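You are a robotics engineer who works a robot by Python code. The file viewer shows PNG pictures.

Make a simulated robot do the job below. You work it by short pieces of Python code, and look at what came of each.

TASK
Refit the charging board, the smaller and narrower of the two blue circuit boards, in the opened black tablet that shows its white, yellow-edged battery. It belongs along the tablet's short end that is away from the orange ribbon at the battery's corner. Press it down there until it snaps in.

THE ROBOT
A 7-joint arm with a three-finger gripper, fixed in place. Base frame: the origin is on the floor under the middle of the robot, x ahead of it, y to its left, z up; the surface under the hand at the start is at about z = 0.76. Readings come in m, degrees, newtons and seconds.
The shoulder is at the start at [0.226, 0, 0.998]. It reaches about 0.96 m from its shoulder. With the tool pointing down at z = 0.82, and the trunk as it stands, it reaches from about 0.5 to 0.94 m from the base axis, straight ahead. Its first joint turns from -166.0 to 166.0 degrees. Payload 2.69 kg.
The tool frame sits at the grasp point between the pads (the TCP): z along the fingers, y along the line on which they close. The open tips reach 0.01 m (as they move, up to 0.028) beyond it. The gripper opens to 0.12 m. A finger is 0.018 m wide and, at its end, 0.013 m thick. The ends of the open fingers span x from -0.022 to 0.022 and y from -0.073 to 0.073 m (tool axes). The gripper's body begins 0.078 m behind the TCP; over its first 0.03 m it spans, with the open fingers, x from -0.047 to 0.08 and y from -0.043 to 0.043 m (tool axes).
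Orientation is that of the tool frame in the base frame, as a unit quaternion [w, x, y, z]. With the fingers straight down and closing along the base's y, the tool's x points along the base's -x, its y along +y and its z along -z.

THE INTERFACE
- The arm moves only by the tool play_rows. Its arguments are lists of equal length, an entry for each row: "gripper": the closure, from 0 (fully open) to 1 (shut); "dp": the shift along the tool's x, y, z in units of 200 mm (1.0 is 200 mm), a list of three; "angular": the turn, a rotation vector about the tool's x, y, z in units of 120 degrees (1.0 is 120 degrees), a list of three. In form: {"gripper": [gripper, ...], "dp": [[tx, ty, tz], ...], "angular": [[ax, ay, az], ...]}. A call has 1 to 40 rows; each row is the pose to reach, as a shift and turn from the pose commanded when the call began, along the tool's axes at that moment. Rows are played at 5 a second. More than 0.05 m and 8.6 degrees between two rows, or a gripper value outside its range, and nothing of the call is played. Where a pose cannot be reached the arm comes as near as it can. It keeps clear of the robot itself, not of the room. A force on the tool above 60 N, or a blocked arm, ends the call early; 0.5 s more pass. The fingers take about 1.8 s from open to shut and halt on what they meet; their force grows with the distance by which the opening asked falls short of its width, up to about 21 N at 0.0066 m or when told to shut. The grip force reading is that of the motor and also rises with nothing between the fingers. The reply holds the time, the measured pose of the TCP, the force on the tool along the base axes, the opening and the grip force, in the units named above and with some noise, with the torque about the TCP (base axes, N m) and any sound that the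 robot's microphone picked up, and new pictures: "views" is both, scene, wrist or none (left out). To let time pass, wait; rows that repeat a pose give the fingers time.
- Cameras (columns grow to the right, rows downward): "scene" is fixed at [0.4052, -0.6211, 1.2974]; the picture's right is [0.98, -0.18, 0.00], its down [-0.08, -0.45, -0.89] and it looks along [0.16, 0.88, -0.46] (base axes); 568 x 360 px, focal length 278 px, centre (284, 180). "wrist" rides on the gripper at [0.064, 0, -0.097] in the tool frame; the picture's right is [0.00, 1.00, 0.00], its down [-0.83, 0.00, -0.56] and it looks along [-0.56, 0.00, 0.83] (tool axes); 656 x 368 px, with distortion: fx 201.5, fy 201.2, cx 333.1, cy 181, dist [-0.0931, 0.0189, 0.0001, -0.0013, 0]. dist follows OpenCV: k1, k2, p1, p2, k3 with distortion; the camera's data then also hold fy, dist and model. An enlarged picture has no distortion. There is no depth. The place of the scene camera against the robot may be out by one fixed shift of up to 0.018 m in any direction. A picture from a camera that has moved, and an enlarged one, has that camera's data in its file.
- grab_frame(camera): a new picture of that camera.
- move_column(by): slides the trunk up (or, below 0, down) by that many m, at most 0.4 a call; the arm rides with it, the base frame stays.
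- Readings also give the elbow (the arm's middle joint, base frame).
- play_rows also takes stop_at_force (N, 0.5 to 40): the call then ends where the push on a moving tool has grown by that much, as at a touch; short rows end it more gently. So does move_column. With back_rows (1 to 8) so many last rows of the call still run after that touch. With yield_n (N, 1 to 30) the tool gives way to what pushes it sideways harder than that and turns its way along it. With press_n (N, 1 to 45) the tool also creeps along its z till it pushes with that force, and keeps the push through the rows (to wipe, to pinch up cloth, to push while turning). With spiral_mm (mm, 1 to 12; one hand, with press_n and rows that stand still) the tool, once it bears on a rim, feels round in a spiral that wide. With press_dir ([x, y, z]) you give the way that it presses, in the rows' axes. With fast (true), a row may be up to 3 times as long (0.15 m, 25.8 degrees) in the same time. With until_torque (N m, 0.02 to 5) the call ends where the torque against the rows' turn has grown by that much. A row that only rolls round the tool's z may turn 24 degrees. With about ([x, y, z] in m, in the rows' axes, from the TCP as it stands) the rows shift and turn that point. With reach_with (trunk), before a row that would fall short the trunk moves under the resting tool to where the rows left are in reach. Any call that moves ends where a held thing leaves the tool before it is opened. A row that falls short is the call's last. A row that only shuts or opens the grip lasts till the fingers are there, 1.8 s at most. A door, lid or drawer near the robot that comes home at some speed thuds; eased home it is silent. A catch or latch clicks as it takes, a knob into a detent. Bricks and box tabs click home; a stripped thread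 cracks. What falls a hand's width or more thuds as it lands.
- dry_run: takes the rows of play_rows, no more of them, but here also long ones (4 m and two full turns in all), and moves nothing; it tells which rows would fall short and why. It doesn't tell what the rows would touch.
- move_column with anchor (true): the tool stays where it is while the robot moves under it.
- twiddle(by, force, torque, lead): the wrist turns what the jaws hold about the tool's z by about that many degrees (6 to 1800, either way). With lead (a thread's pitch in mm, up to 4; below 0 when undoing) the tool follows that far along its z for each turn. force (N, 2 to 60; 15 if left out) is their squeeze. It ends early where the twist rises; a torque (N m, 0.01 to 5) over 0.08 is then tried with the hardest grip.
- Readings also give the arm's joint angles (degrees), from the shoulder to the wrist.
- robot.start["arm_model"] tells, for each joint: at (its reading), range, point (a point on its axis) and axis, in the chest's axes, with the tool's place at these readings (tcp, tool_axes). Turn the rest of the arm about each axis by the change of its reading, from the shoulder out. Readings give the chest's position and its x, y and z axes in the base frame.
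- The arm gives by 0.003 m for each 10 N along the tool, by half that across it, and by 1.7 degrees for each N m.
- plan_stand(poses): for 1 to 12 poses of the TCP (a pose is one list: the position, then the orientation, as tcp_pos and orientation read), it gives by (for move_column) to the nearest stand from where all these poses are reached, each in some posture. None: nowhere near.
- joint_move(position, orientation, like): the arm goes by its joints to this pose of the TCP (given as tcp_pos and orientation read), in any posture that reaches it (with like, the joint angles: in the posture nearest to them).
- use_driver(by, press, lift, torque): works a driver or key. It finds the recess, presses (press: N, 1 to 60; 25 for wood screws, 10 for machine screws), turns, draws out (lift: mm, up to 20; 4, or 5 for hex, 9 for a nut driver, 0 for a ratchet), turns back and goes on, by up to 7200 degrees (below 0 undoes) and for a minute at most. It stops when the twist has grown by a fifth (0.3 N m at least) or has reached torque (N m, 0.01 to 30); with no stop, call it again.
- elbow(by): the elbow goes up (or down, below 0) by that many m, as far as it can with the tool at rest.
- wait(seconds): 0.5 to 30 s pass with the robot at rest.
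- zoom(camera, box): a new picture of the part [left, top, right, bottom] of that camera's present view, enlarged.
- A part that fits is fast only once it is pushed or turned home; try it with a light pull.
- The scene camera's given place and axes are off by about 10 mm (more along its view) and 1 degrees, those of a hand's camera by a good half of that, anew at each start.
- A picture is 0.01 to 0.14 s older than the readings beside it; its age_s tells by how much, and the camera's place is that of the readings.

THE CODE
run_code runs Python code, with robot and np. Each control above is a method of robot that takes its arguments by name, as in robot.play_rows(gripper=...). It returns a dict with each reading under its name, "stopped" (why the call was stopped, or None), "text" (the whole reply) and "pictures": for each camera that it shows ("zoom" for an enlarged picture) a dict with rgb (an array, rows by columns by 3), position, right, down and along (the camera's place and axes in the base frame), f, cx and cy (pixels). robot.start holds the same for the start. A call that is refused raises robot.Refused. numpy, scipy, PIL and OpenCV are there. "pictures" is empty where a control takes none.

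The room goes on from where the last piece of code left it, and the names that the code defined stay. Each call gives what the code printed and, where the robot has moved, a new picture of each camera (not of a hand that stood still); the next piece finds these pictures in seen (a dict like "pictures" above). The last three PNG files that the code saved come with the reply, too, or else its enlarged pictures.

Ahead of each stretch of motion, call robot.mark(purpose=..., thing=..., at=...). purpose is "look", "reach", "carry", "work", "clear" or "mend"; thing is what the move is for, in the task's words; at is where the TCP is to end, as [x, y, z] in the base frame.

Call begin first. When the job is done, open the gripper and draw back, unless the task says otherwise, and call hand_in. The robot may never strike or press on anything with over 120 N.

Request:
begin()

```text
The code runs in /workdir/runs/start0.
time_s: 0.0
tcp_pos: [0.2038, 0.4538, 1.0317]
orientation: [0.0, 0.0, 1.0, 0.0]
ft_force: [0.5, 0.3, -0.1]
ft_torque: [-0.03, 0.04, -0.04]
finger_gap: 0.12
grasp_force: 0.1
joint angles: [-37.3, 115.7, -70.7, 97.4, -61.1, 103.9, -37.3]
elbow: [0.4624, 0.217, 1.1595]
trunk travel left (down, up): [-0.575, 0.038]
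chest position: [0.1259, -0.0003, 0.9979]
chest axes: [[1.0, 0.0, 0.0], [0.0, 1.0, 0.0], [0.0, 0.0, 1.0]]
at 0 s; pictures: scene, wrist
```

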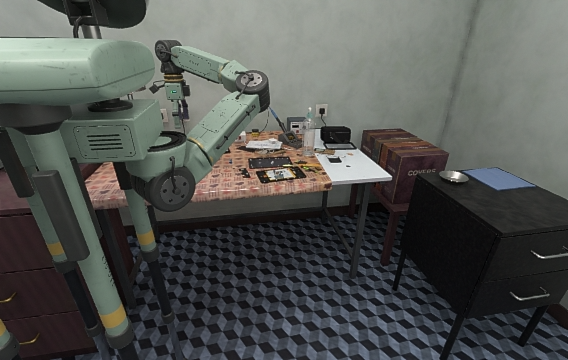

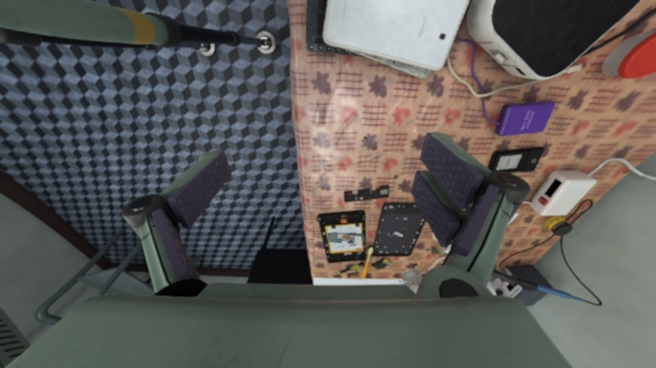

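```python
from PIL import Image
print(robot.start.keys())
print(robot.start['arm_model'])
def save(p,name):
    Image.fromarray(p['rgb']).save(name)
def info(p):
    return {k:(v if k!='rgb' else v.shape) for k,v in p.items()}
for k,p in robot.start['pictures'].items(): print(k,info(p))
z1=robot.zoom(camera='scene',box=[225,135,335,205]); 
print(z1['text'])
zs=z1['pictures']['zoom']; print(info(zs)); save(zs,'a.png')
z2=robot.zoom(camera='wrist',box=[290,170,450,290]); 
zw=z2['pictures']['zoom']; print(info(zw)); save(zw,'b.png')
```

```text
dict_keys(['stopped', 'text', 'time_s', 'tcp_pos', 'orientation', 'ft_force', 'ft_torque', 'finger_gap', 'grasp_force', 'joint angles', 'elbow', 'trunk travel left (down, up)', 'chest position', 'chest axes', 'pictures', 'arm_model'])
{'at': [-37.26, 115.71, -70.68, 97.41, -61.15, 103.86, -37.3], 'range': [[-164.0, 164.0], [-66.0, 124.0], [-147.0, 147.0], [2.0, 147.0], [-164.0, 164.0], [-115.0, 115.0], [-172.0, 172.0]], 'point': [[0.1, 0.0, 0.1], [0.1, 0.0, 0.0], [0.1774, 0.0589, 0.0468], [0.334, 0.2198, 0.1667], [0.267, 0.3097, 0.2108], [0.0779, 0.4537, 0.2695], [0.0779, 0.4537, 0.1995]], 'axis': [[0.0, 0.0, -1.0], [0.6054, -0.7959, 0.0], [0.7171, 0.5455, 0.4338], [-0.1255, -0.5112, 0.8503], [-0.7724, 0.5882, 0.2396], [-0.6059, -0.7955, -0.0001], [0.0, 0.0001, -1.0]], 'slides': [False, False, False, False, False, False, False], 'tcp': [0.0779, 0.4537, 0.0341], 'tool_axes': [[-1.0, 0.0, 0.0], [0.0, 1.0, 0.0001], [0.0, 0.0001, -1.0]]}
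scene {'position': array([ 0.4052, -0.6211,  1.2974]), 'right': array([ 0.9839, -0.1787,  0.    ]), 'down': array([-0.0816, -0.4496, -0.8895]), 'along': array([ 0.1589,  0.8752, -0.4569]), 'f': 278.5, 'cx': 284.0, 'cy': 180.0, 'age_s': 0.056, 'rgb': (360, 568, 3)}
wrist {'position': array([0.1408, 0.4538, 1.1282]), 'right': array([-4.8e-03,  1.0e+00,  8.0e-04]), 'down': array([0.8317, 0.0034, 0.5552]), 'along': array([ 0.5552,  0.0034, -0.8317]), 'f': 201.5, 'cx': 333.1, 'cy': 181.0, 'fy': 201.2, 'dist': array([-0.0931,  0.0189,  0.0001, -0.0013,  0.    ]), 'model': 'radial', 'age_s': 0.052, 'rgb': (368, 656, 3)}
5.14 times; it has an f, cx and cy of its own
{'position': array([ 0.4052, -0.6211,  1.2974]), 'right': array([ 0.9839, -0.1787,  0.    ]), 'down': array([-0.0816, -0.4496, -0.8895]), 'along': array([ 0.1589,  0.8752, -0.4569]), 'f': 1432.1, 'cx': 304.6, 'cy': 231.4, 'age_s': 0.056, 'rgb': (360, 568, 3)}
{'position': array([0.1408, 0.4538, 1.1282]), 'right': array([-4.8e-03,  1.0e+00,  8.0e-04]), 'down': array([0.8317, 0.0034, 0.5552]), 'along': array([ 0.5552,  0.0034, -0.8317]), 'f': 590.6, 'cx': 210.7, 'cy': 33.2, 'age_s': 0.052, 'rgb': (373, 656, 3)}
at 0 s; pictures: a.png, b.png
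```

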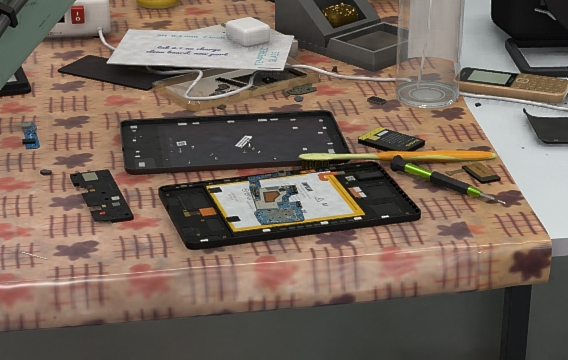

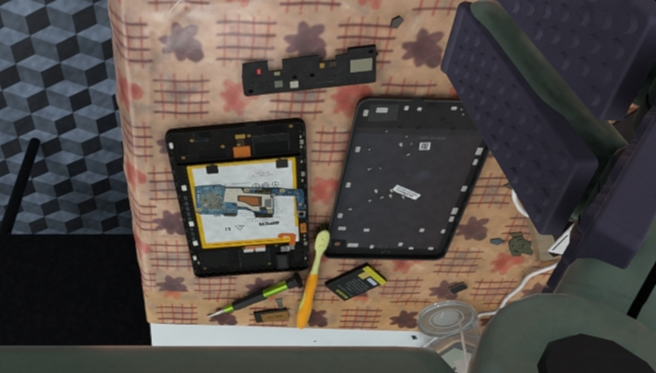

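```python
def zoom(cam,box,name,scale=2):
    z=robot.zoom(camera=cam,box=box); p=z['pictures']['zoom']
    im=Image.fromarray(p['rgb']); im=im.resize((im.width*scale,im.height*scale),Image.LANCZOS); im.save(name)
    return p
s1=zoom('scene',[205,145,265,183],'a.png')
s2=zoom('scene',[250,157,310,195],'b.png')
w1=zoom('wrist',[300,200,400,270],'c.png')
print(info(s1),info(s2),info(w1))
```

```text
{'position': array([ 0.4052, -0.6211,  1.2974]), 'right': array([ 0.9839, -0.1787,  0.    ]), 'down': array([-0.0816, -0.4496, -0.8895]), 'along': array([ 0.1589,  0.8752, -0.4569]), 'f': 2636.0, 'cx': 747.9, 'cy': 331.5, 'age_s': 0.056, 'rgb': (360, 568, 3)} {'position': array([ 0.4052, -0.6211,  1.2974]), 'right': array([ 0.9839, -0.1787,  0.    ]), 'down': array([-0.0816, -0.4496, -0.8895]), 'along': array([ 0.1589,  0.8752, -0.4569]), 'f': 2636.0, 'cx': 321.9, 'cy': 217.9, 'age_s': 0.056, 'rgb': (360, 568, 3)} {'position': array([0.1408, 0.4538, 1.1282]), 'right': array([-4.8e-03,  1.0e+00,  8.0e-04]), 'down': array([0.8317, 0.0034, 0.5552]), 'along': array([ 0.5552,  0.0034, -0.8317]), 'f': 1033.1, 'cx': 237.5, 'cy': -97.9, 'age_s': 0.052, 'rgb': (373, 656, 3)}
at 0 s; pictures: a.png, b.png, c.png
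```

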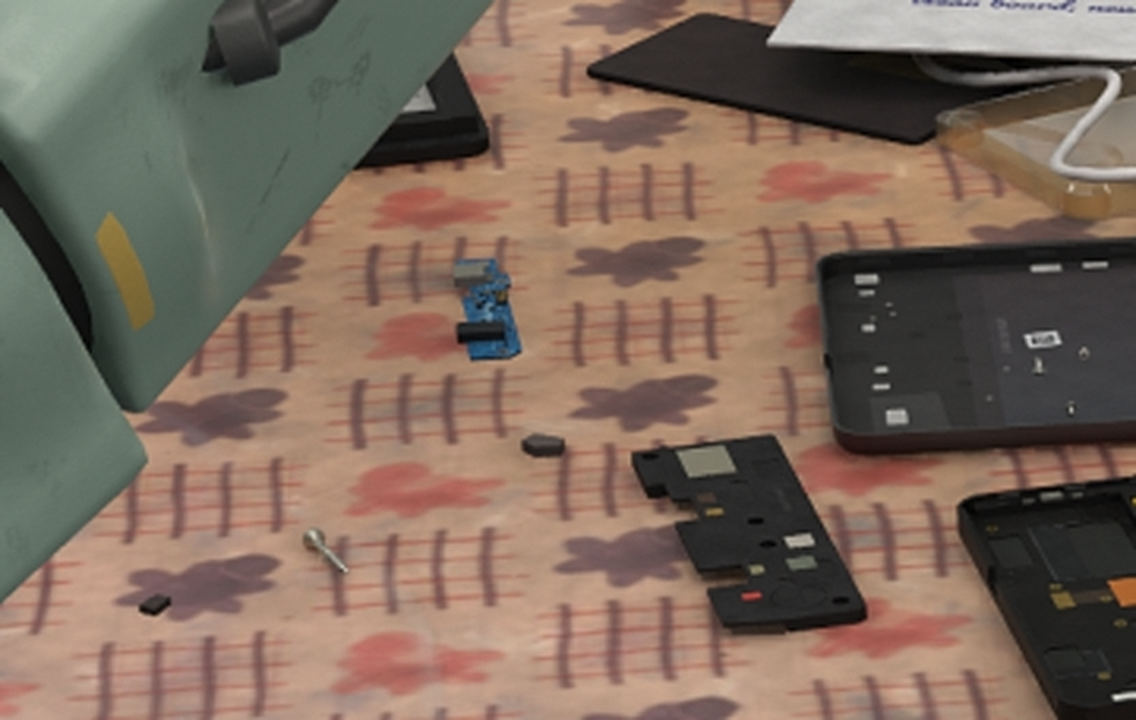

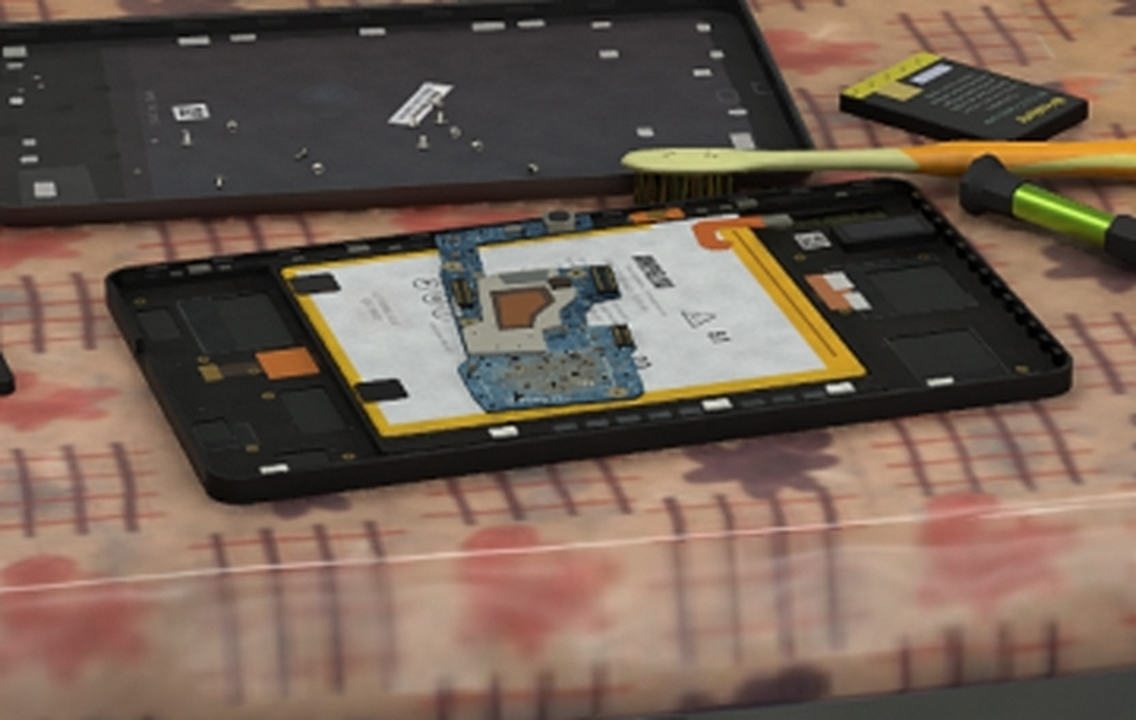

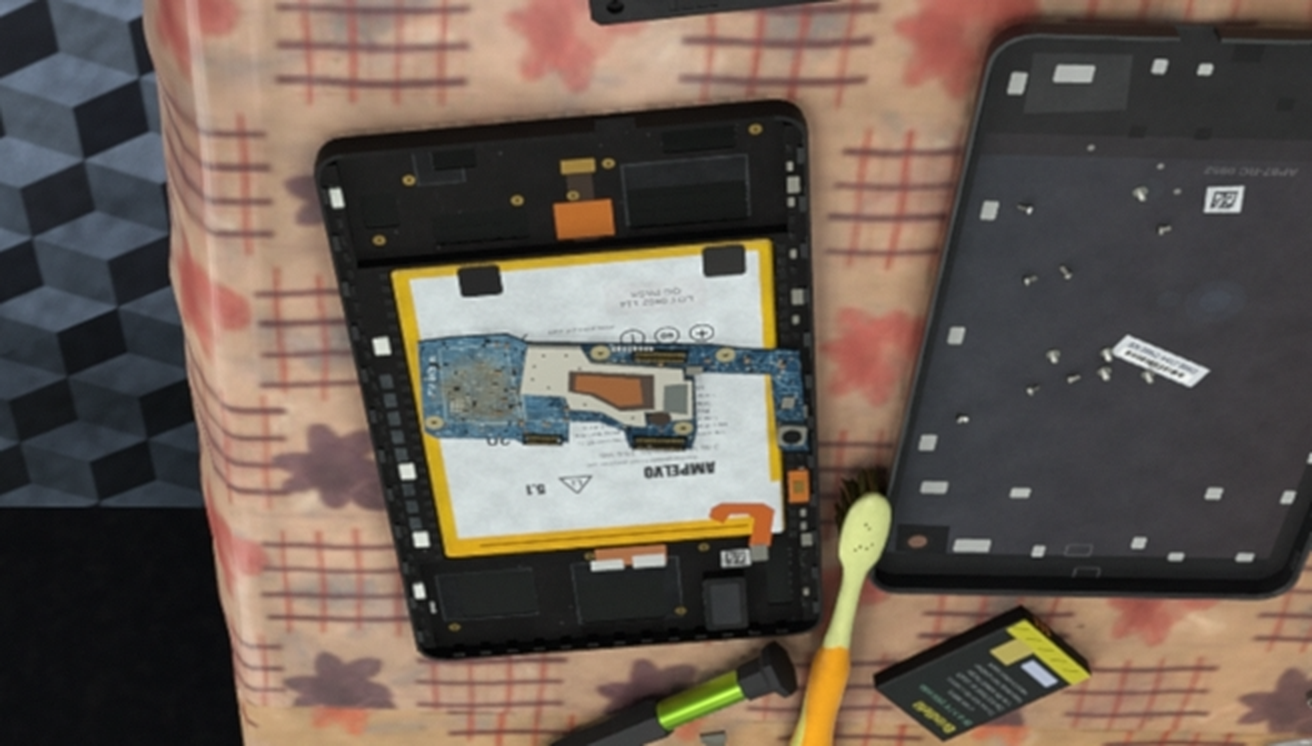

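```python
import cv2
from scipy.spatial.transform import Rotation as Rot
def ray(p,u,v):
    if 'dist' in p and p.get('dist') is not None:
        K=np.array([[p['f'],0,p['cx']],[0,p.get('fy',p['f']),p['cy']],[0,0,1]])
        x,y=cv2.undistortPoints(np.array([[[u,v]]],float),K,np.array(p['dist']))[0,0]
    else:
        x=(u-p['cx'])/p['f']; y=(v-p['cy'])/p.get('fy',p['f'])
    d=x*p['right']+y*p['down']+p['along']
    return np.array(p['position']),d/np.linalg.norm(d)
def onz(p,u,v,z):
    o,d=ray(p,u,v); return o+d*(z-o[2])/d[2]
def tri(rs):
    A=np.zeros((3,3));b=np.zeros(3)
    for o,d in rs:
        M=np.eye(3)-np.outer(d,d);A+=M;b+=M@o
    x=np.linalg.solve(A,b)
    return x,[np.linalg.norm(np.cross(x-o,d)) for o,d in rs]
np.set_printoptions(precision=4,suppress=True)
for nm,a,b in [('batt c1',(282,270),(770,240)),('batt c2',(383,437),(391,271)),('batt c3',(866,374),(447,557)),('orange',(287,362),(584,219)),('screw',(140,301),(755,129)),('screw2',(252,448),(408,180))]:
    print(nm,tri([ray(s2,a[0]/2,a[1]/2),ray(w1,b[0]/2,b[1]/2)]), onz(s2,a[0]/2,a[1]/2,.765), onz(w1,b[0]/2,b[1]/2,.765))
for a in [(455,260),(495,259),(521,354),(470,359),(470,272),(480,332)]:
    print(a,onz(s1,a[0]/2,a[1]/2,.762))
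for b in [(315,145),(805,100),(820,630),(420,660)]:
    print(b,onz(w1,b[0]/2,b[1]/2,.768))
s3=zoom('scene',[150,90,370,230],'a.png')
w2=zoom('wrist',[330,60,600,260],'b.png')
```

```text
batt c1 (array([0.5258, 0.5312, 0.75  ]), [np.float64(0.0009474728106064874), np.float64(0.0009474728106064775)]) [0.5218 0.498  0.765 ] [0.5119 0.5285 0.765 ]
batt c2 (array([0.5369, 0.4343, 0.7517]), [np.float64(0.00010883224725212895), np.float64(0.0001088322472522241)]) [0.5336 0.4084 0.765 ] [0.523 0.435 0.765]
batt c3 (array([0.6524, 0.4482, 0.7516]), [np.float64(0.0011841584237491333), np.float64(0.0011841584237491927)]) [0.6453 0.4198 0.765 ] [0.6361 0.4487 0.765 ]
orange (array([0.521 , 0.4836, 0.7483]), [np.float64(0.0004376274816554912), np.float64(0.0004376274816556476)]) [0.5171 0.4493 0.765 ] [0.5049 0.4825 0.765 ]
screw (array([0.4905, 0.5249, 0.7474]), [np.float64(0.000648785443208793), np.float64(0.000648785443208823)]) [0.4873 0.4872 0.765 ] [0.4752 0.5218 0.765 ]
screw2 (array([0.5074, 0.4391, 0.7491]), [np.float64(2.6695716619427764e-05), np.float64(2.6695716619541463e-05)]) [0.5045 0.4083 0.765 ] [0.492  0.4397 0.765 ]
(455, 260) [0.3651 0.6797 0.762 ]
(495, 259) [0.3754 0.6785 0.762 ]
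(521, 354) [0.3811 0.6151 0.762 ]
(470, 359) [0.3685 0.6143 0.762 ]
(470, 272) [0.3689 0.6708 0.762 ]
(480, 332) [0.3711 0.6309 0.762 ]
(315, 145) [0.4779 0.418  0.768 ]
(805, 100) [0.4634 0.5322 0.768 ]
(820, 630) [0.6647 0.5553 0.768 ]
(420, 660) [0.6794 0.4407 0.768 ]
at 0 s; pictures: a.png, b.png
```

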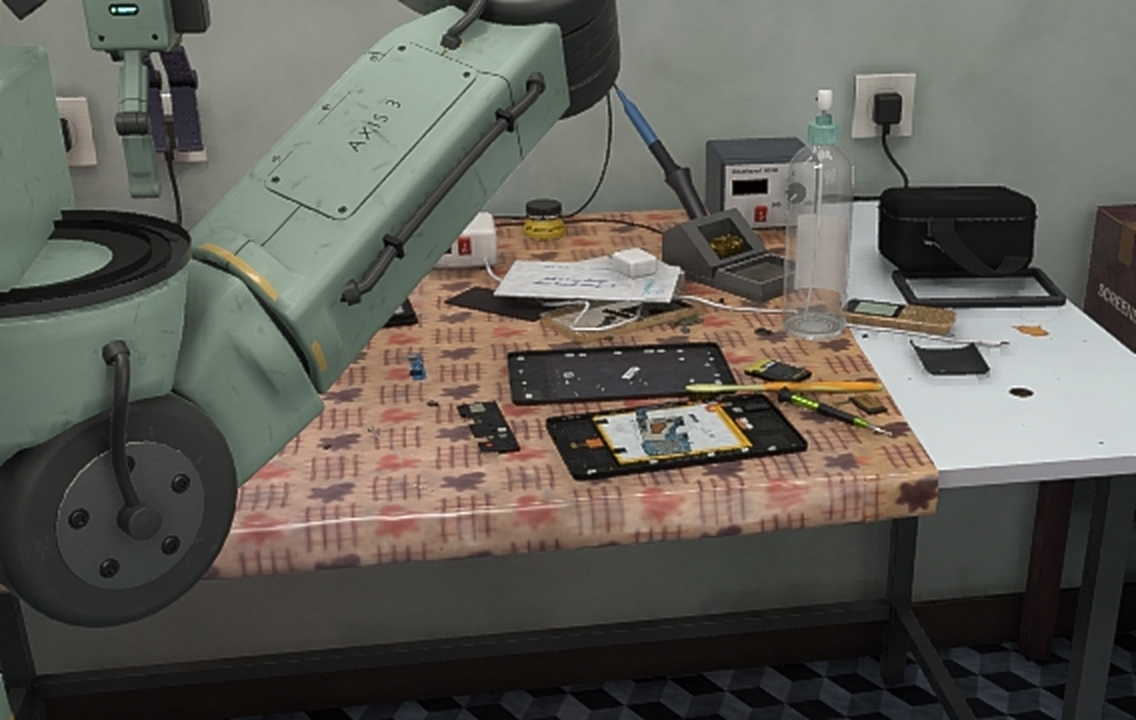

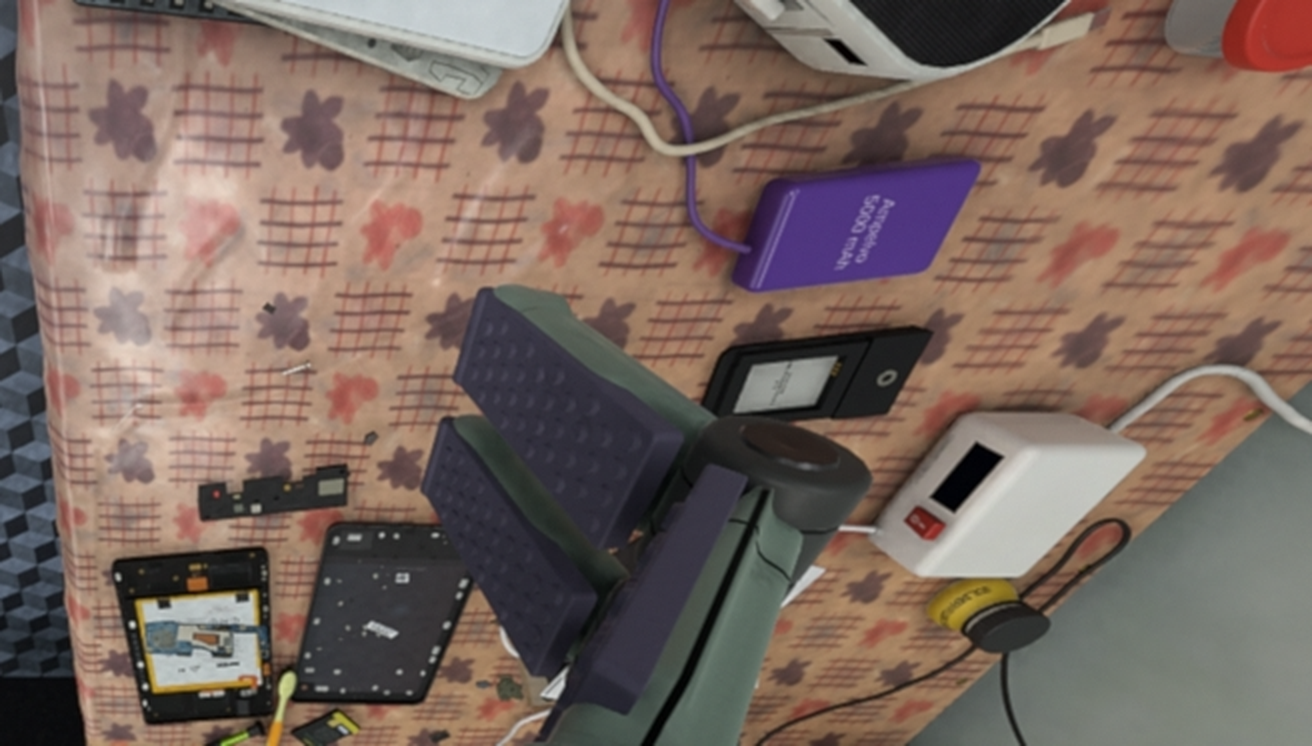

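```python
R0=np.diag([-1.,1,-1])
def Rz(a): return Rot.from_euler('z',a,degrees=True).as_matrix()
def quat(R):
    q=Rot.from_matrix(R).as_quat(); return [q[3],q[0],q[1],q[2]]
def mat(q): return Rot.from_quat([q[1],q[2],q[3],q[0]]).as_matrix()
cmd={'p':np.array(robot.start['tcp_pos']),'R':R0.copy(),'g':0.0}
def rows_for(poses):
    dp=[];an=[];g=[]
    for p,R,gg in poses:
        dp.append((cmd['R'].T@(np.array(p)-cmd['p'])/0.2).tolist())
        an.append((Rot.from_matrix(cmd['R'].T@R).as_rotvec(degrees=True)/120).tolist())
        g.append(float(gg))
    return dict(gripper=g,dp=dp,angular=an)
for yaw in [0,90,-90,179]:
    r=robot.plan_stand(poses=[[.37,.67,.77]+quat(Rz(yaw)@R0),[.49,.47,.775]+quat(Rz(yaw+7)@R0)])
    print(yaw,r['text'])
    r=robot.dry_run(**rows_for([([.33,.6,.9],Rz(yaw/2)@R0,0),([.37,.67,.82],Rz(yaw)@R0,0),([.37,.67,.77],Rz(yaw)@R0,0),([.49,.47,.775],Rz(yaw+7)@R0,0)]))
    print(r['text'])
w3=zoom('wrist',[312,203,372,237],'a.png')
s4=zoom('scene',[250,166,280,185],'b.png')
```

```text
0 by: 0.0
every row is in reach
90 by: 0.0
every row is in reach
-90 by: 0.0
every row is in reach
179 by: 0.0
would fall short: row 2, 3, 4 (row 2: joint 7 at its end (1 is at the shoulder); short by 0.091 m and 72.0 degrees; another posture of the arm reaches the last pose; with reach_with the robot looks for a place from which the rows are in reach)
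at 0 s; pictures: scene, wrist, a.png, b.png
```

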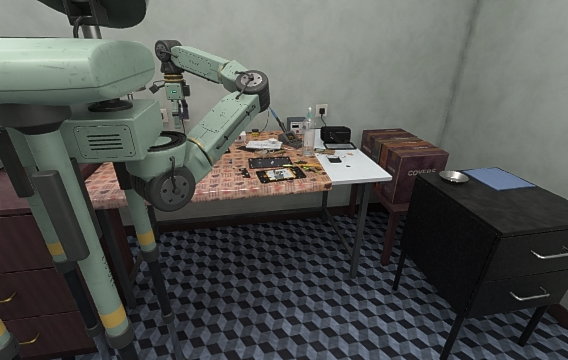

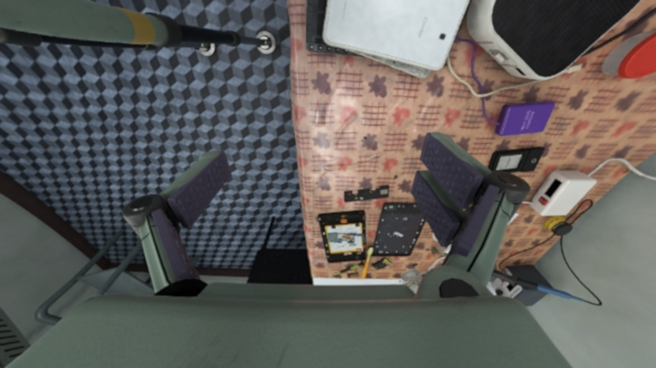

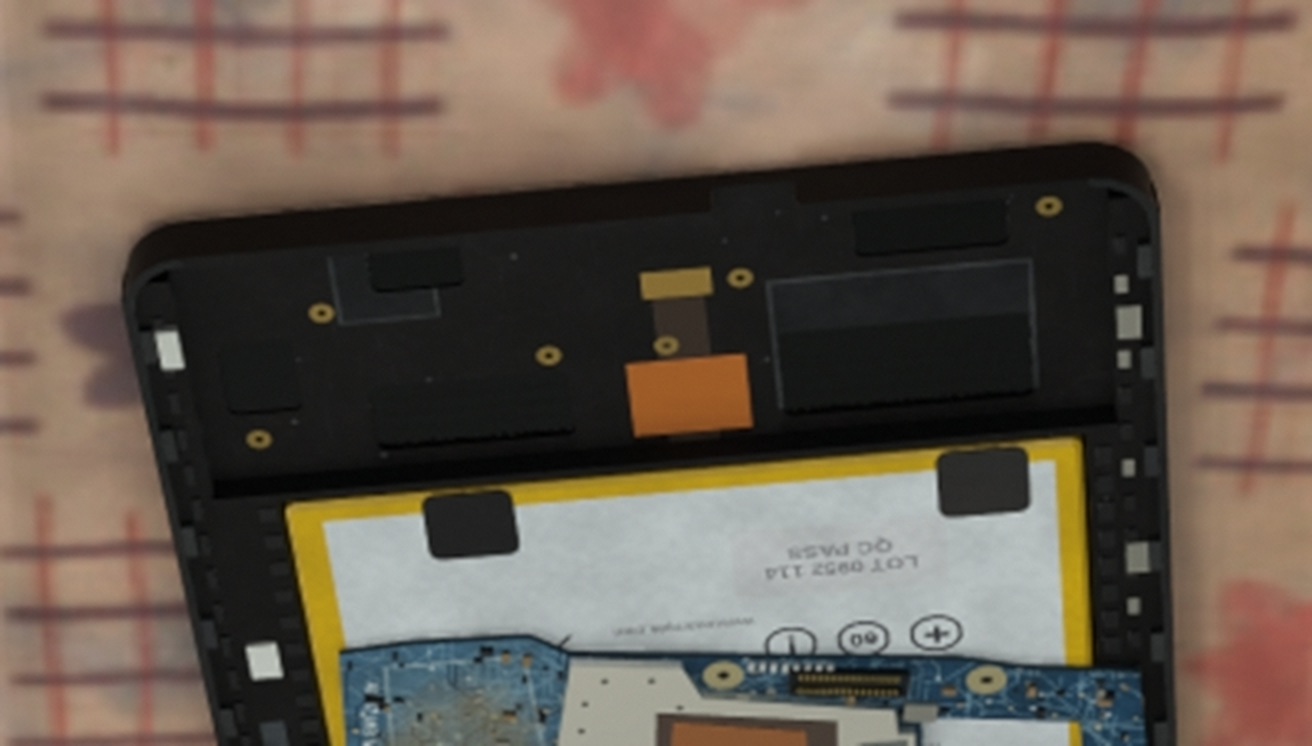

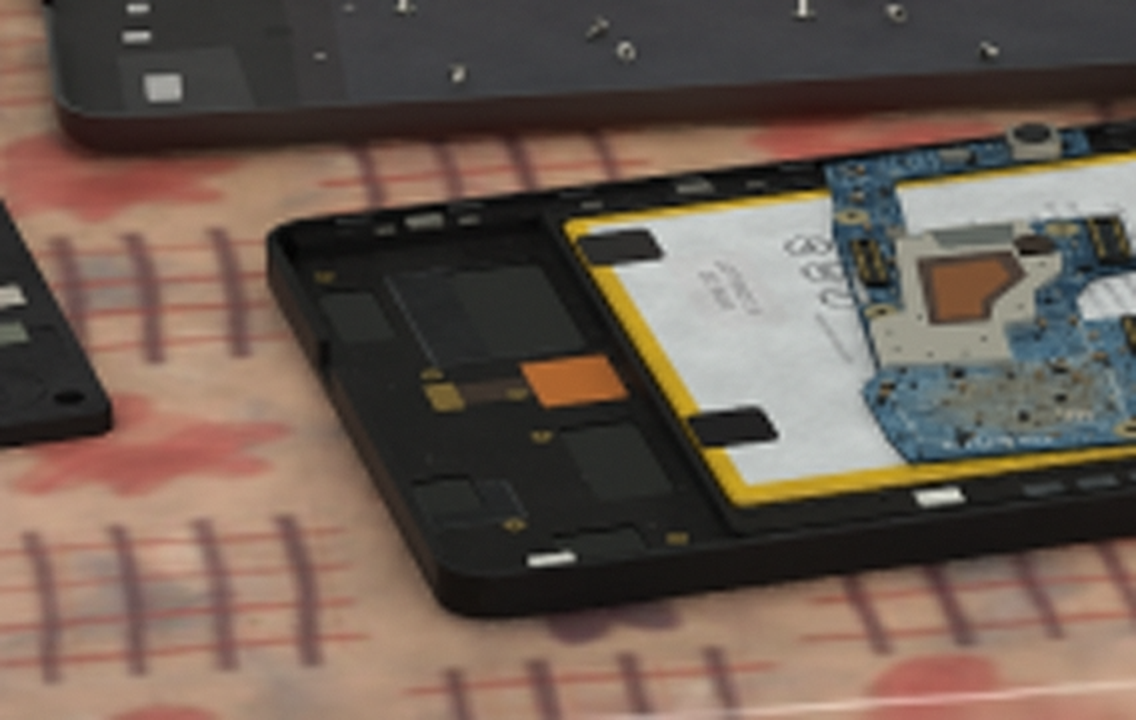

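```python
def smooth(t): return t*t*(3-2*t)
def brief(r):
    print('t',r['time_s'],'p',r['tcp_pos'],'q',r['orientation'],'F',r['ft_force'],'T',r['ft_torque'],'gap',r['finger_gap'],'gf',r['grasp_force'],'stopped',r['stopped'])
def play(poses,**kw):
    r=robot.play_rows(**rows_for(poses),**kw)
    if r['stopped'] or 'press_n' in kw:
        cmd.update(p=np.array(r['tcp_pos']),R=mat(r['orientation']),g=poses[-1][2])
    else:
        cmd.update(p=np.array(poses[-1][0],float),R=poses[-1][1],g=poses[-1][2])
    return r
def seg(p1,R1=None,g1=None,n=10,p0=None,Ra=None,g0=None):
    p0=cmd['p'] if p0 is None else np.array(p0); Ra=cmd['R'] if Ra is None else Ra; g0=cmd['g'] if g0 is None else g0
    R1=Ra if R1 is None else R1; g1=g0 if g1 is None else g1
    rv=Rot.from_matrix(Ra.T@R1).as_rotvec(); out=[]
    for i in range(1,n+1):
        s=smooth(i/n); out.append((p0+(np.array(p1)-p0)*s,Ra@Rot.from_rotvec(rv*s).as_matrix(),g0+(g1-g0)*s))
    return out
robot.mark(purpose='reach',thing='charging board',at=[0.36,0.575,0.90])
r=play(seg([0.36,0.575,0.90],n=10)); print(r['text'])
```

```text
time_s: 2.4
tcp_pos: [0.3607, 0.5765, 0.9002]
orientation: [-0.001, 0.0, 1.0, -0.001]
ft_force: [0.1, 0.3, -0.4]
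ft_torque: [-0.02, -0.01, 0.02]
finger_gap: 0.12
grasp_force: 0.1
joint angles: [-37.3, 102.9, -85.1, 76.9, -78.3, 97.6, -64.5]
elbow: [0.4832, 0.2411, 1.0813]
joints allow a turn about the tool's z of: [240.0, -100.0]
trunk travel left (down, up): [-0.575, 0.038]
chest position: [0.1259, -0.0003, 0.9979]
chest axes: [[1.0, 0.0, 0.0], [0.0, 1.0, 0.0], [0.0, 0.0, 1.0]]
at 2 s; pictures: scene, wrist
```

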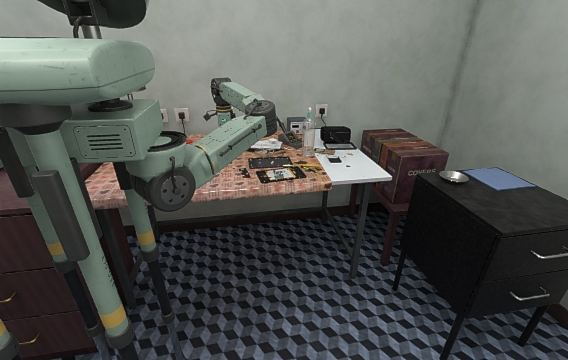

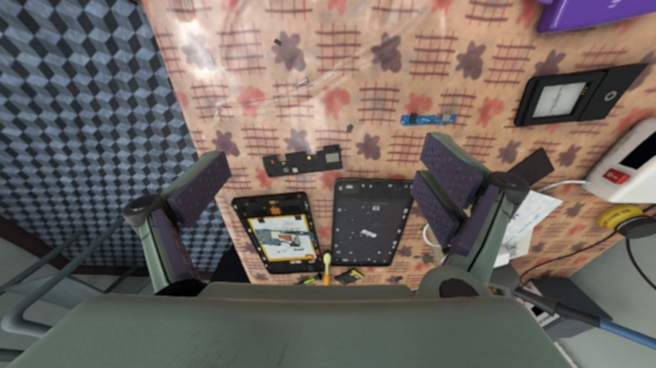

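```python
rB=r
wb1=zoom('wrist',[392,100,464,140],'a.png')
wt1=zoom('wrist',[226,180,316,230],'b.png')
im=np.array(Image.open('b.png')).astype(float)/255
Image.fromarray((np.clip(im*3,0,1)**0.8*255).astype(np.uint8)).save('c.png')
print(info(wb1),info(wt1))
```

```text
{'position': array([0.2964, 0.5752, 0.996 ]), 'right': array([-0.0045,  1.    , -0.0017]), 'down': array([0.8322, 0.0047, 0.5545]), 'along': array([ 0.5545,  0.0012, -0.8322]), 'f': 1673.5, 'cx': -495.6, 'cy': 715.7, 'age_s': 0.041, 'rgb': (373, 656, 3)} {'position': array([0.2964, 0.5752, 0.996 ]), 'right': array([-0.0045,  1.    , -0.0017]), 'down': array([0.8322, 0.0047, 0.5545]), 'along': array([ 0.5545,  0.0012, -0.8322]), 'f': 1418.5, 'cx': 776.5, 'cy': 12.0, 'age_s': 0.041, 'rgb': (373, 656, 3)}
at 2 s; pictures: a.png, b.png, c.png
```

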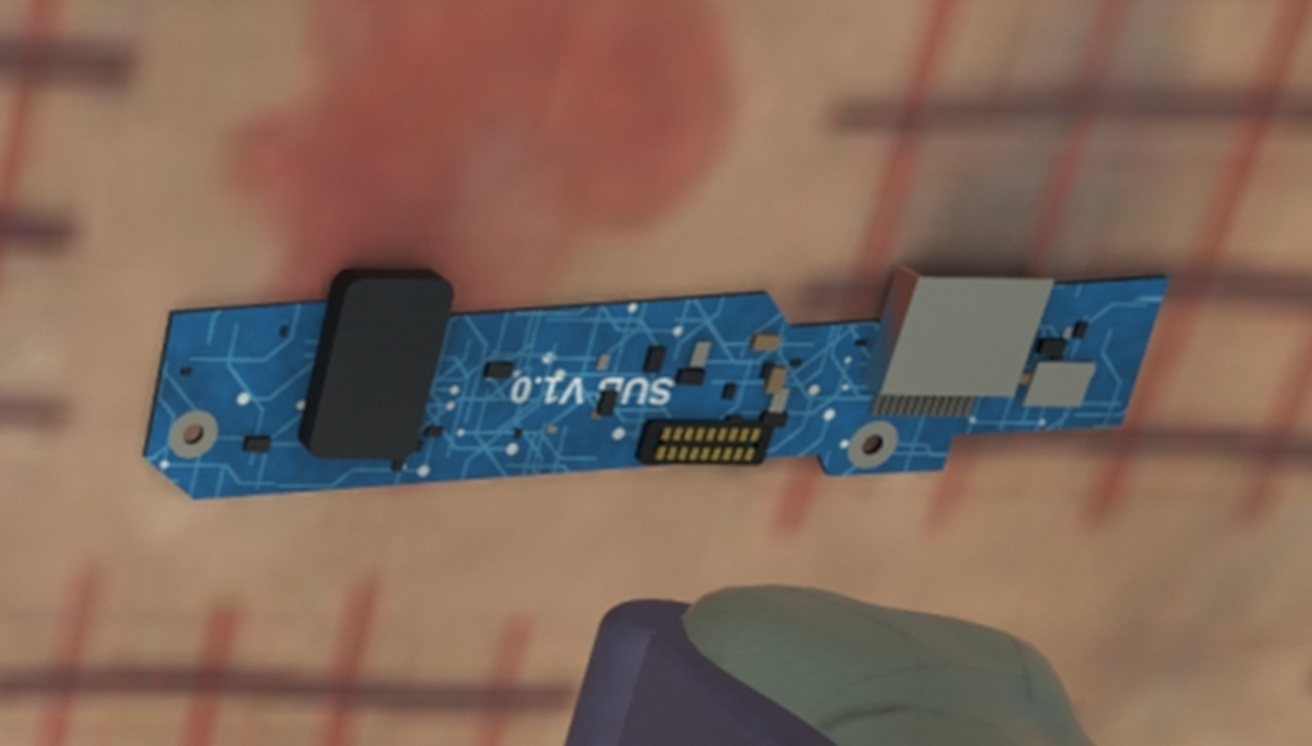

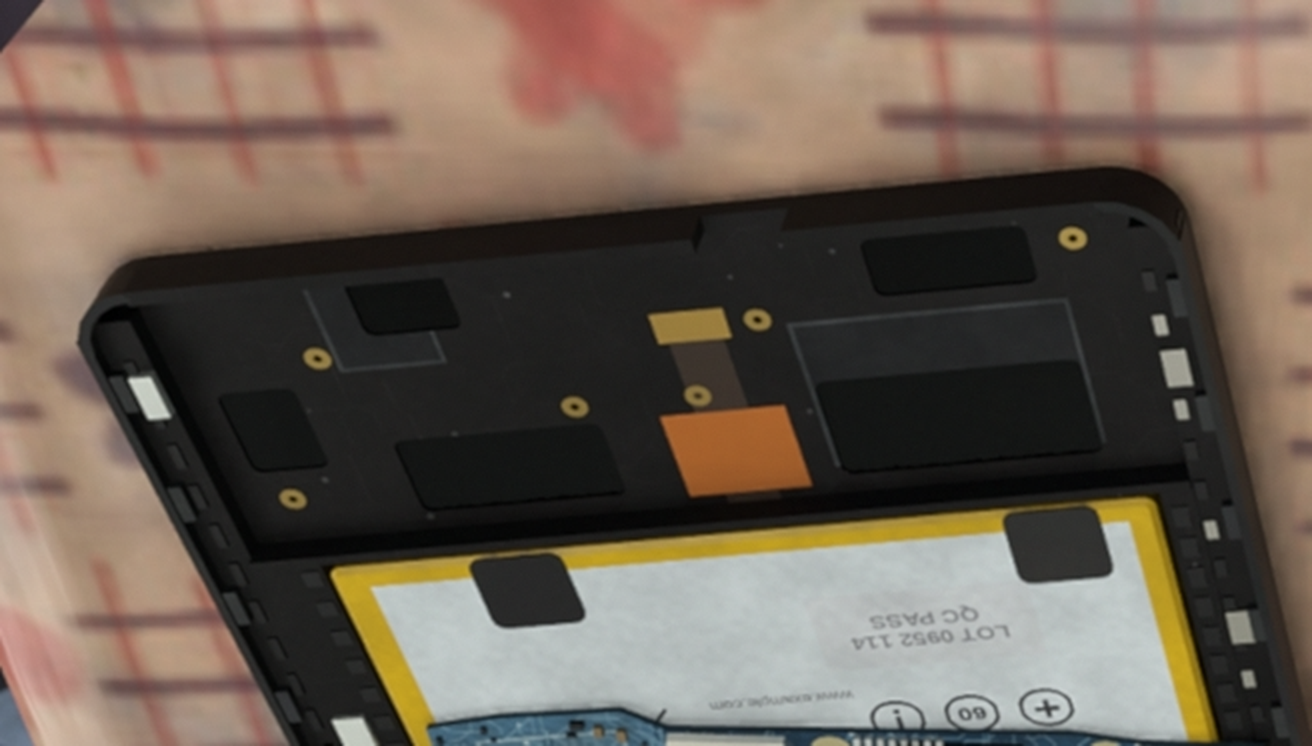

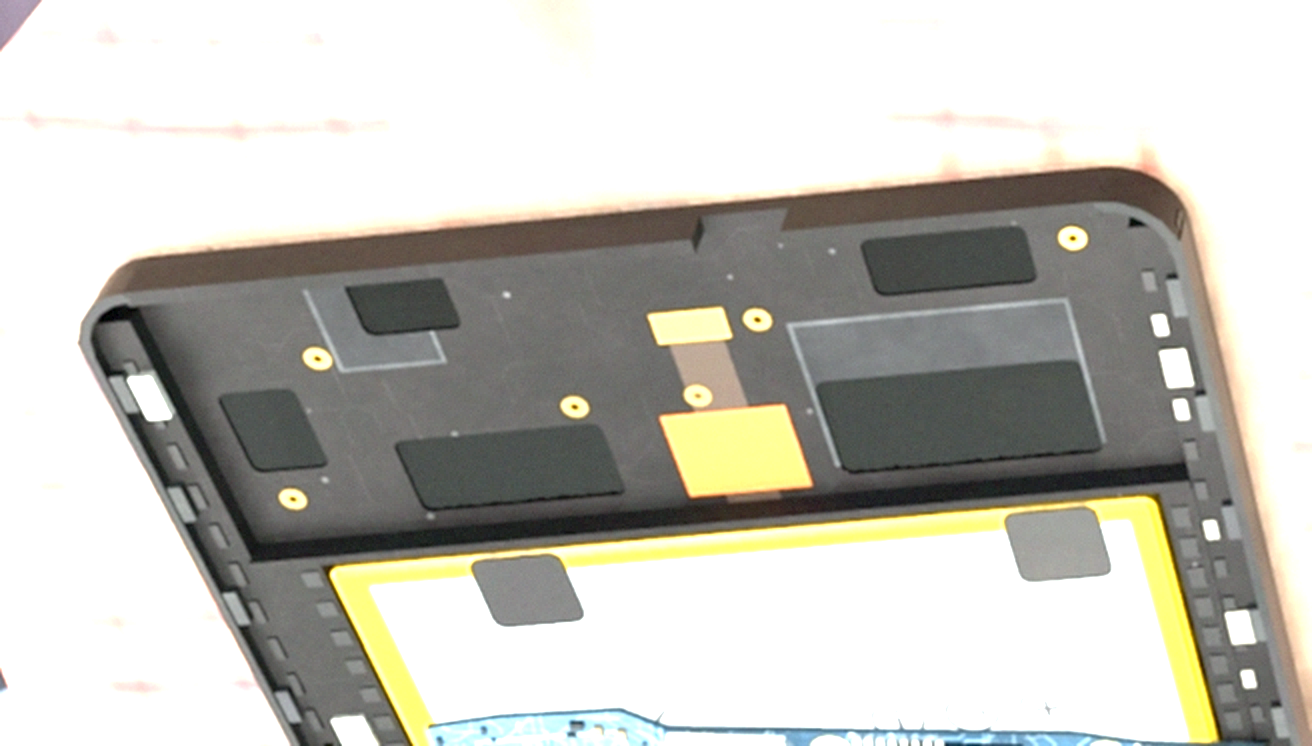

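```python
pairs=[('A',(321,313),(317,358)),('B',(740,278),(757,320)),('C',(1048,206),(1073,238)),('D',(259,439),(292,499)),('E',(548,355),(574,407)),('F',(666,345),(698,396)),('batt',(286,505),(330,568)),('batt2',(1082,437),(1155,497)),('notchL top',(711,211),(693,240))]
for nm,a,b in pairs:
    print(nm,tri([ray(w3,a[0]/2,a[1]/2),ray(wt1,b[0]/2,b[1]/2)]))
for z in [.745,.75,.755,.76]:
    h1=onz(wb1,193/2,434/2,z);h2=onz(wb1,872/2,444/2,z)
    A=onz(wt1,317/2,358/2,z+.002);B=onz(wt1,757/2,320/2,z+.002)
    print(z,h1,h2,np.linalg.norm(h1-h2),A,B,np.linalg.norm(A-B))
def proj(p,X):
    X=np.asarray(X,float)-p['position']; z=X@p['along']
    return p['cx']+p['f']*(X@p['right'])/z, p['cy']+p.get('fy',p['f'])*(X@p['down'])/z
def ortho(p,c,z,w,h,res=1e-4,yaw=0,gain=1):
    # picture right = +y, down = +x (turned by yaw)
    us=(np.arange(int(w/res))-w/res/2)*res; vs=(np.arange(int(h/res))-h/res/2)*res
    U,V=np.meshgrid(us,vs); Rr=Rz(yaw)
    X=np.array([c[0],c[1],z])+V[...,None]*Rr[:,0]+U[...,None]*Rr[:,1]
    u,v=proj(p,X)
    im=cv2.remap(p['rgb'],(u-.5).astype(np.float32),(v-.5).astype(np.float32),cv2.INTER_CUBIC)
    return np.clip(im.astype(float)*gain,0,255).astype(np.uint8)
```

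```text
A (array([0.501 , 0.4394, 0.756 ]), [np.float64(0.0002917589295706578), np.float64(0.0002917589295708168)])
B (array([0.4961, 0.4885, 0.755 ]), [np.float64(0.0002802525496144092), np.float64(0.00028025254961439614)])
C (array([0.4857, 0.5239, 0.7537]), [np.float64(0.00016278589461284312), np.float64(0.0001627858946126262)])
D (array([0.5218, 0.4317, 0.7561]), [np.float64(0.0004225856068722362), np.float64(0.0004225856068722732)])
E (array([0.5085, 0.4662, 0.7553]), [np.float64(0.00037223856404908966), np.float64(0.00037223856404887943)])
F (array([0.5072, 0.4802, 0.7549]), [np.float64(0.0003473475007516515), np.float64(0.0003473475007517425)])
batt (array([0.5304, 0.4349, 0.7586]), [np.float64(0.00035436336101969136), np.float64(0.00035436336101971944)])
batt2 (array([0.5209, 0.5305, 0.7563]), [np.float64(0.0003626020780865489), np.float64(0.00036260207808634735)])
notchL top (array([0.4827, 0.4844, 0.7581]), [np.float64(0.00023365217494586296), np.float64(0.0002336521749458154)])
0.745 [0.3731 0.6641 0.745 ] [0.3736 0.7153 0.745 ] 0.051209994210328444 [0.5091 0.4342 0.747 ] [0.5032 0.4855 0.747 ] 0.05162517791106768
0.75 [0.3716 0.6624 0.75  ] [0.372  0.7125 0.75  ] 0.05018987480374821 [0.5048 0.437  0.752 ] [0.499  0.4873 0.752 ] 0.050588527752210954
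0.755 [0.37   0.6606 0.755 ] [0.3705 0.7098 0.755 ] 0.04916975539716797 [0.5005 0.4398 0.757 ] [0.4949 0.4891 0.757 ] 0.04955187759335417
0.76 [0.3685 0.6588 0.76  ] [0.369 0.707 0.76 ] 0.048149635990587726 [0.4963 0.4427 0.762 ] [0.4907 0.4909 0.762 ] 0.04851522743449732
at 2 s; pictures: none, as the robot has not moved
```

```python
zb=.752; zf=.756
h1=onz(wb1,193/2,434/2,zb);h2=onz(wb1,872/2,444/2,zb)
A=onz(wt1,317/2,358/2,zf);B=onz(wt1,757/2,320/2,zf)
ang=lambda a,b: np.degrees(np.arctan2(-(b-a)[0],(b-a)[1]))
print(h1,h2,ang(h1,h2),A,B,ang(A,B),np.linalg.norm(h1-h2),np.linalg.norm(A-B))
ob=ortho(wb1,(h1+h2)/2,zb,.13,.06,yaw=ang(h1,h2))
ot=ortho(wt1,(A+B)/2,zf,.13,.06,yaw=ang(A,B),gain=3)
def grid(im,step=100):
    im=im.copy();H,W=im.shape[:2]
    for u in range(W//2%step,W,step): im[::4,u]=(0,255,0)
    for v in range(H//2%step,H,step): im[v,::4]=(0,255,0)
    return im
Image.fromarray(np.vstack([grid(ob),grid(ot)])).save('a.png')
Image.fromarray(((ob.astype(int)+ot)//2).astype(np.uint8)).save('b.png')
s5=zoom('scene',[190,110,280,170],'c.png')
```

```text
[0.3709 0.6616 0.752 ] [0.3714 0.7114 0.752 ] -0.5562622767853368 [0.5014 0.4393 0.756 ] [0.4957 0.4887 0.756 ] 6.590196830478184 0.04978182704111611 0.049759207625125514
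at 2 s; pictures: a.png, b.png, c.png
```

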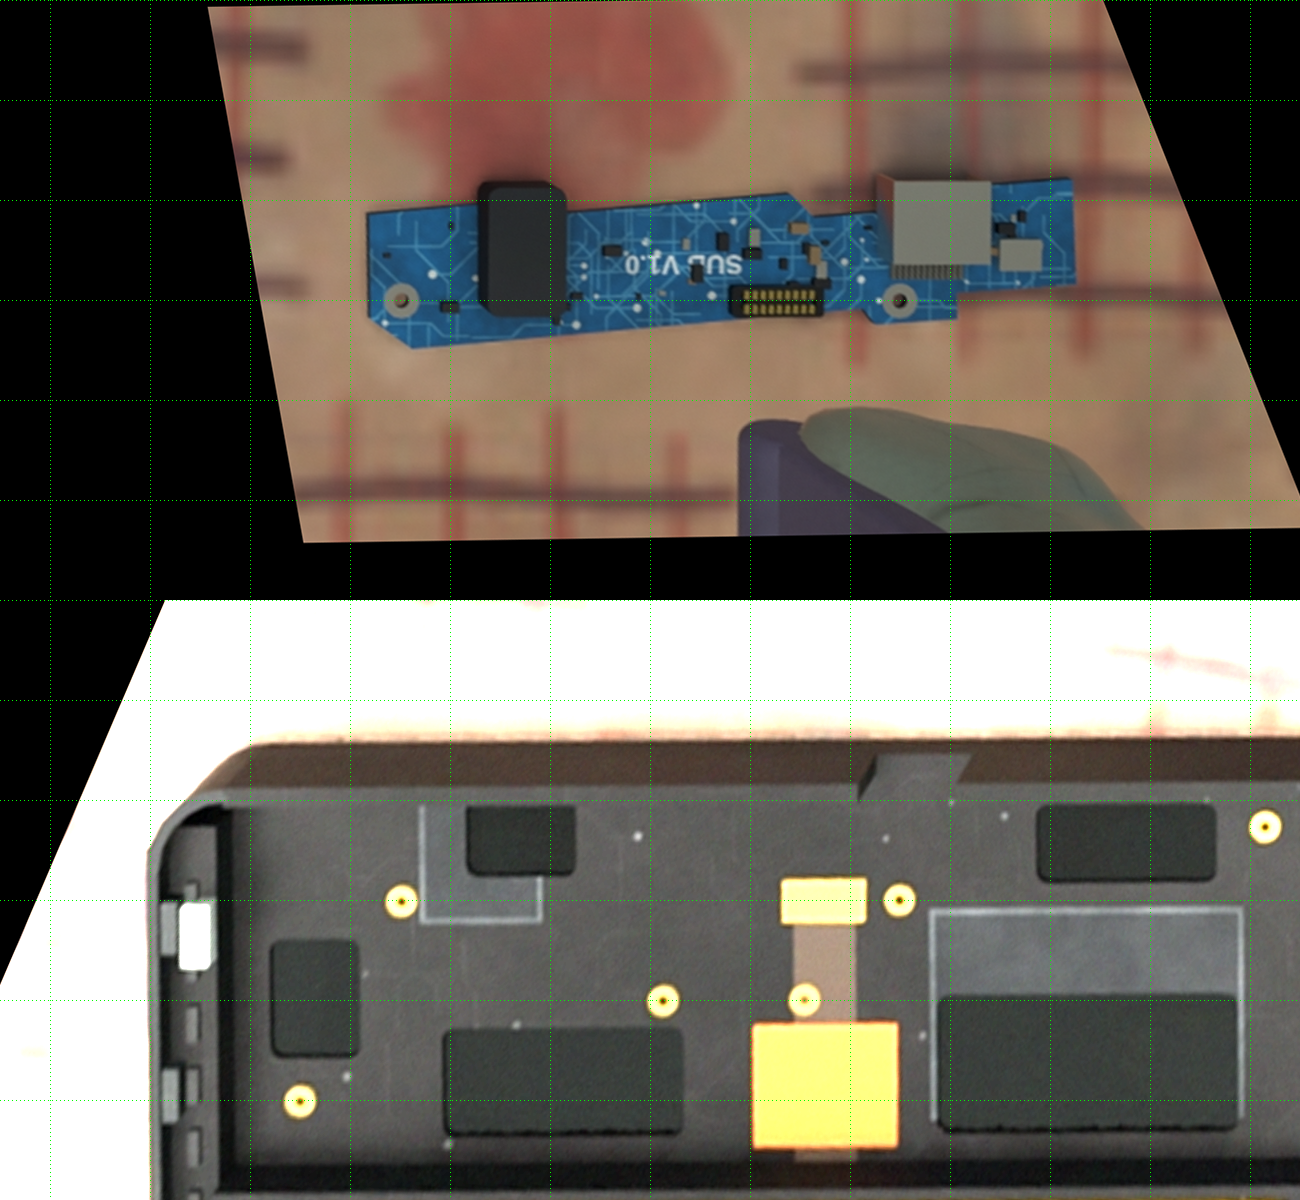

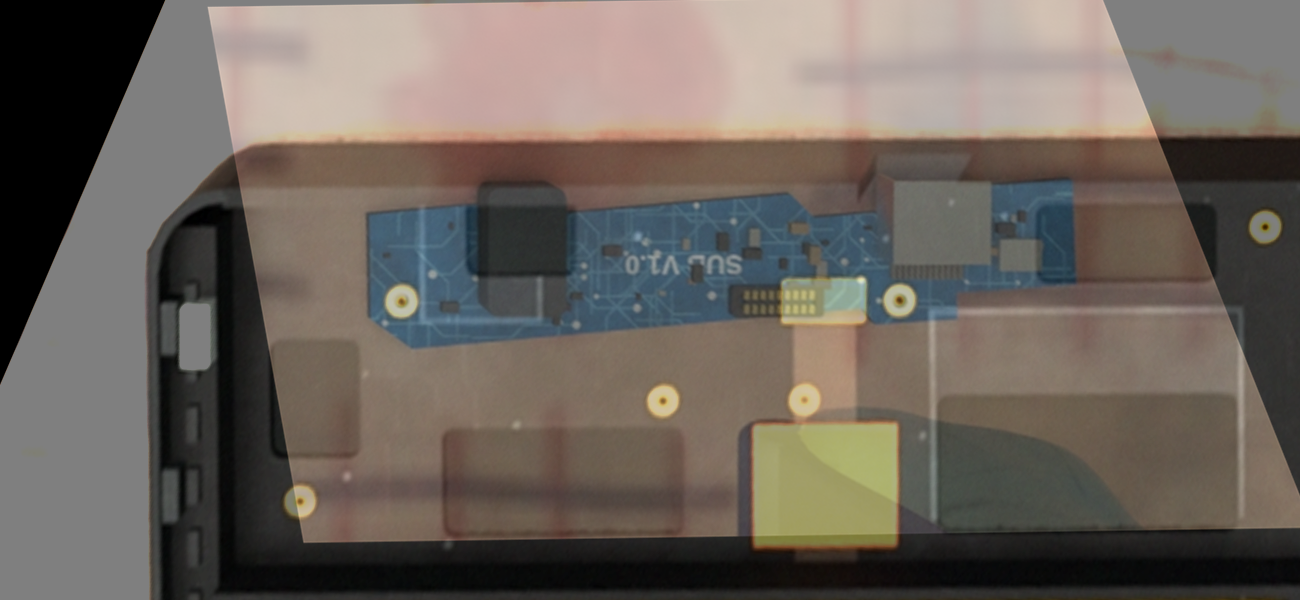

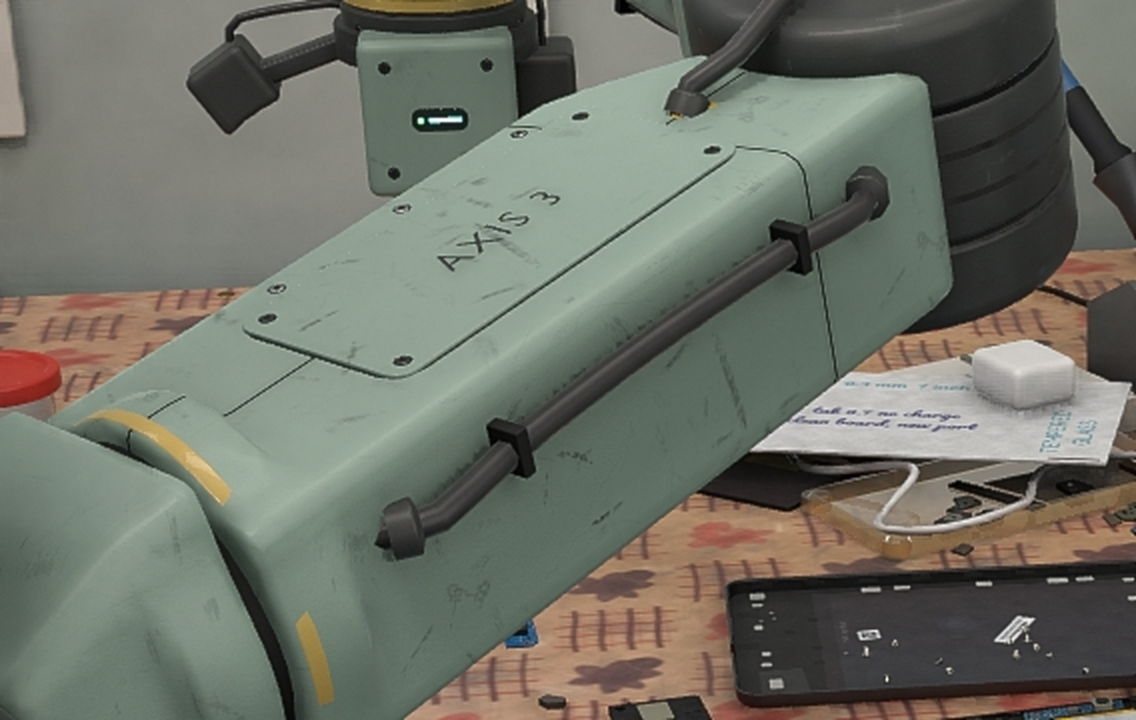

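```python
f1=zoom('wrist',[395,120,535,255],'a.png')
f2=zoom('wrist',[150,140,250,230],'b.png')
f3=zoom('wrist',[410,125,460,180],'c.png')
for n in 'abc':
    im=np.array(Image.open(n+'.png')).astype(float)/255
    Image.fromarray((np.clip(im*1.6,0,1)**0.8*255).astype(np.uint8)).save(n+'.png')
```

```text
at 2 s; pictures: a.png, b.png, c.png
```

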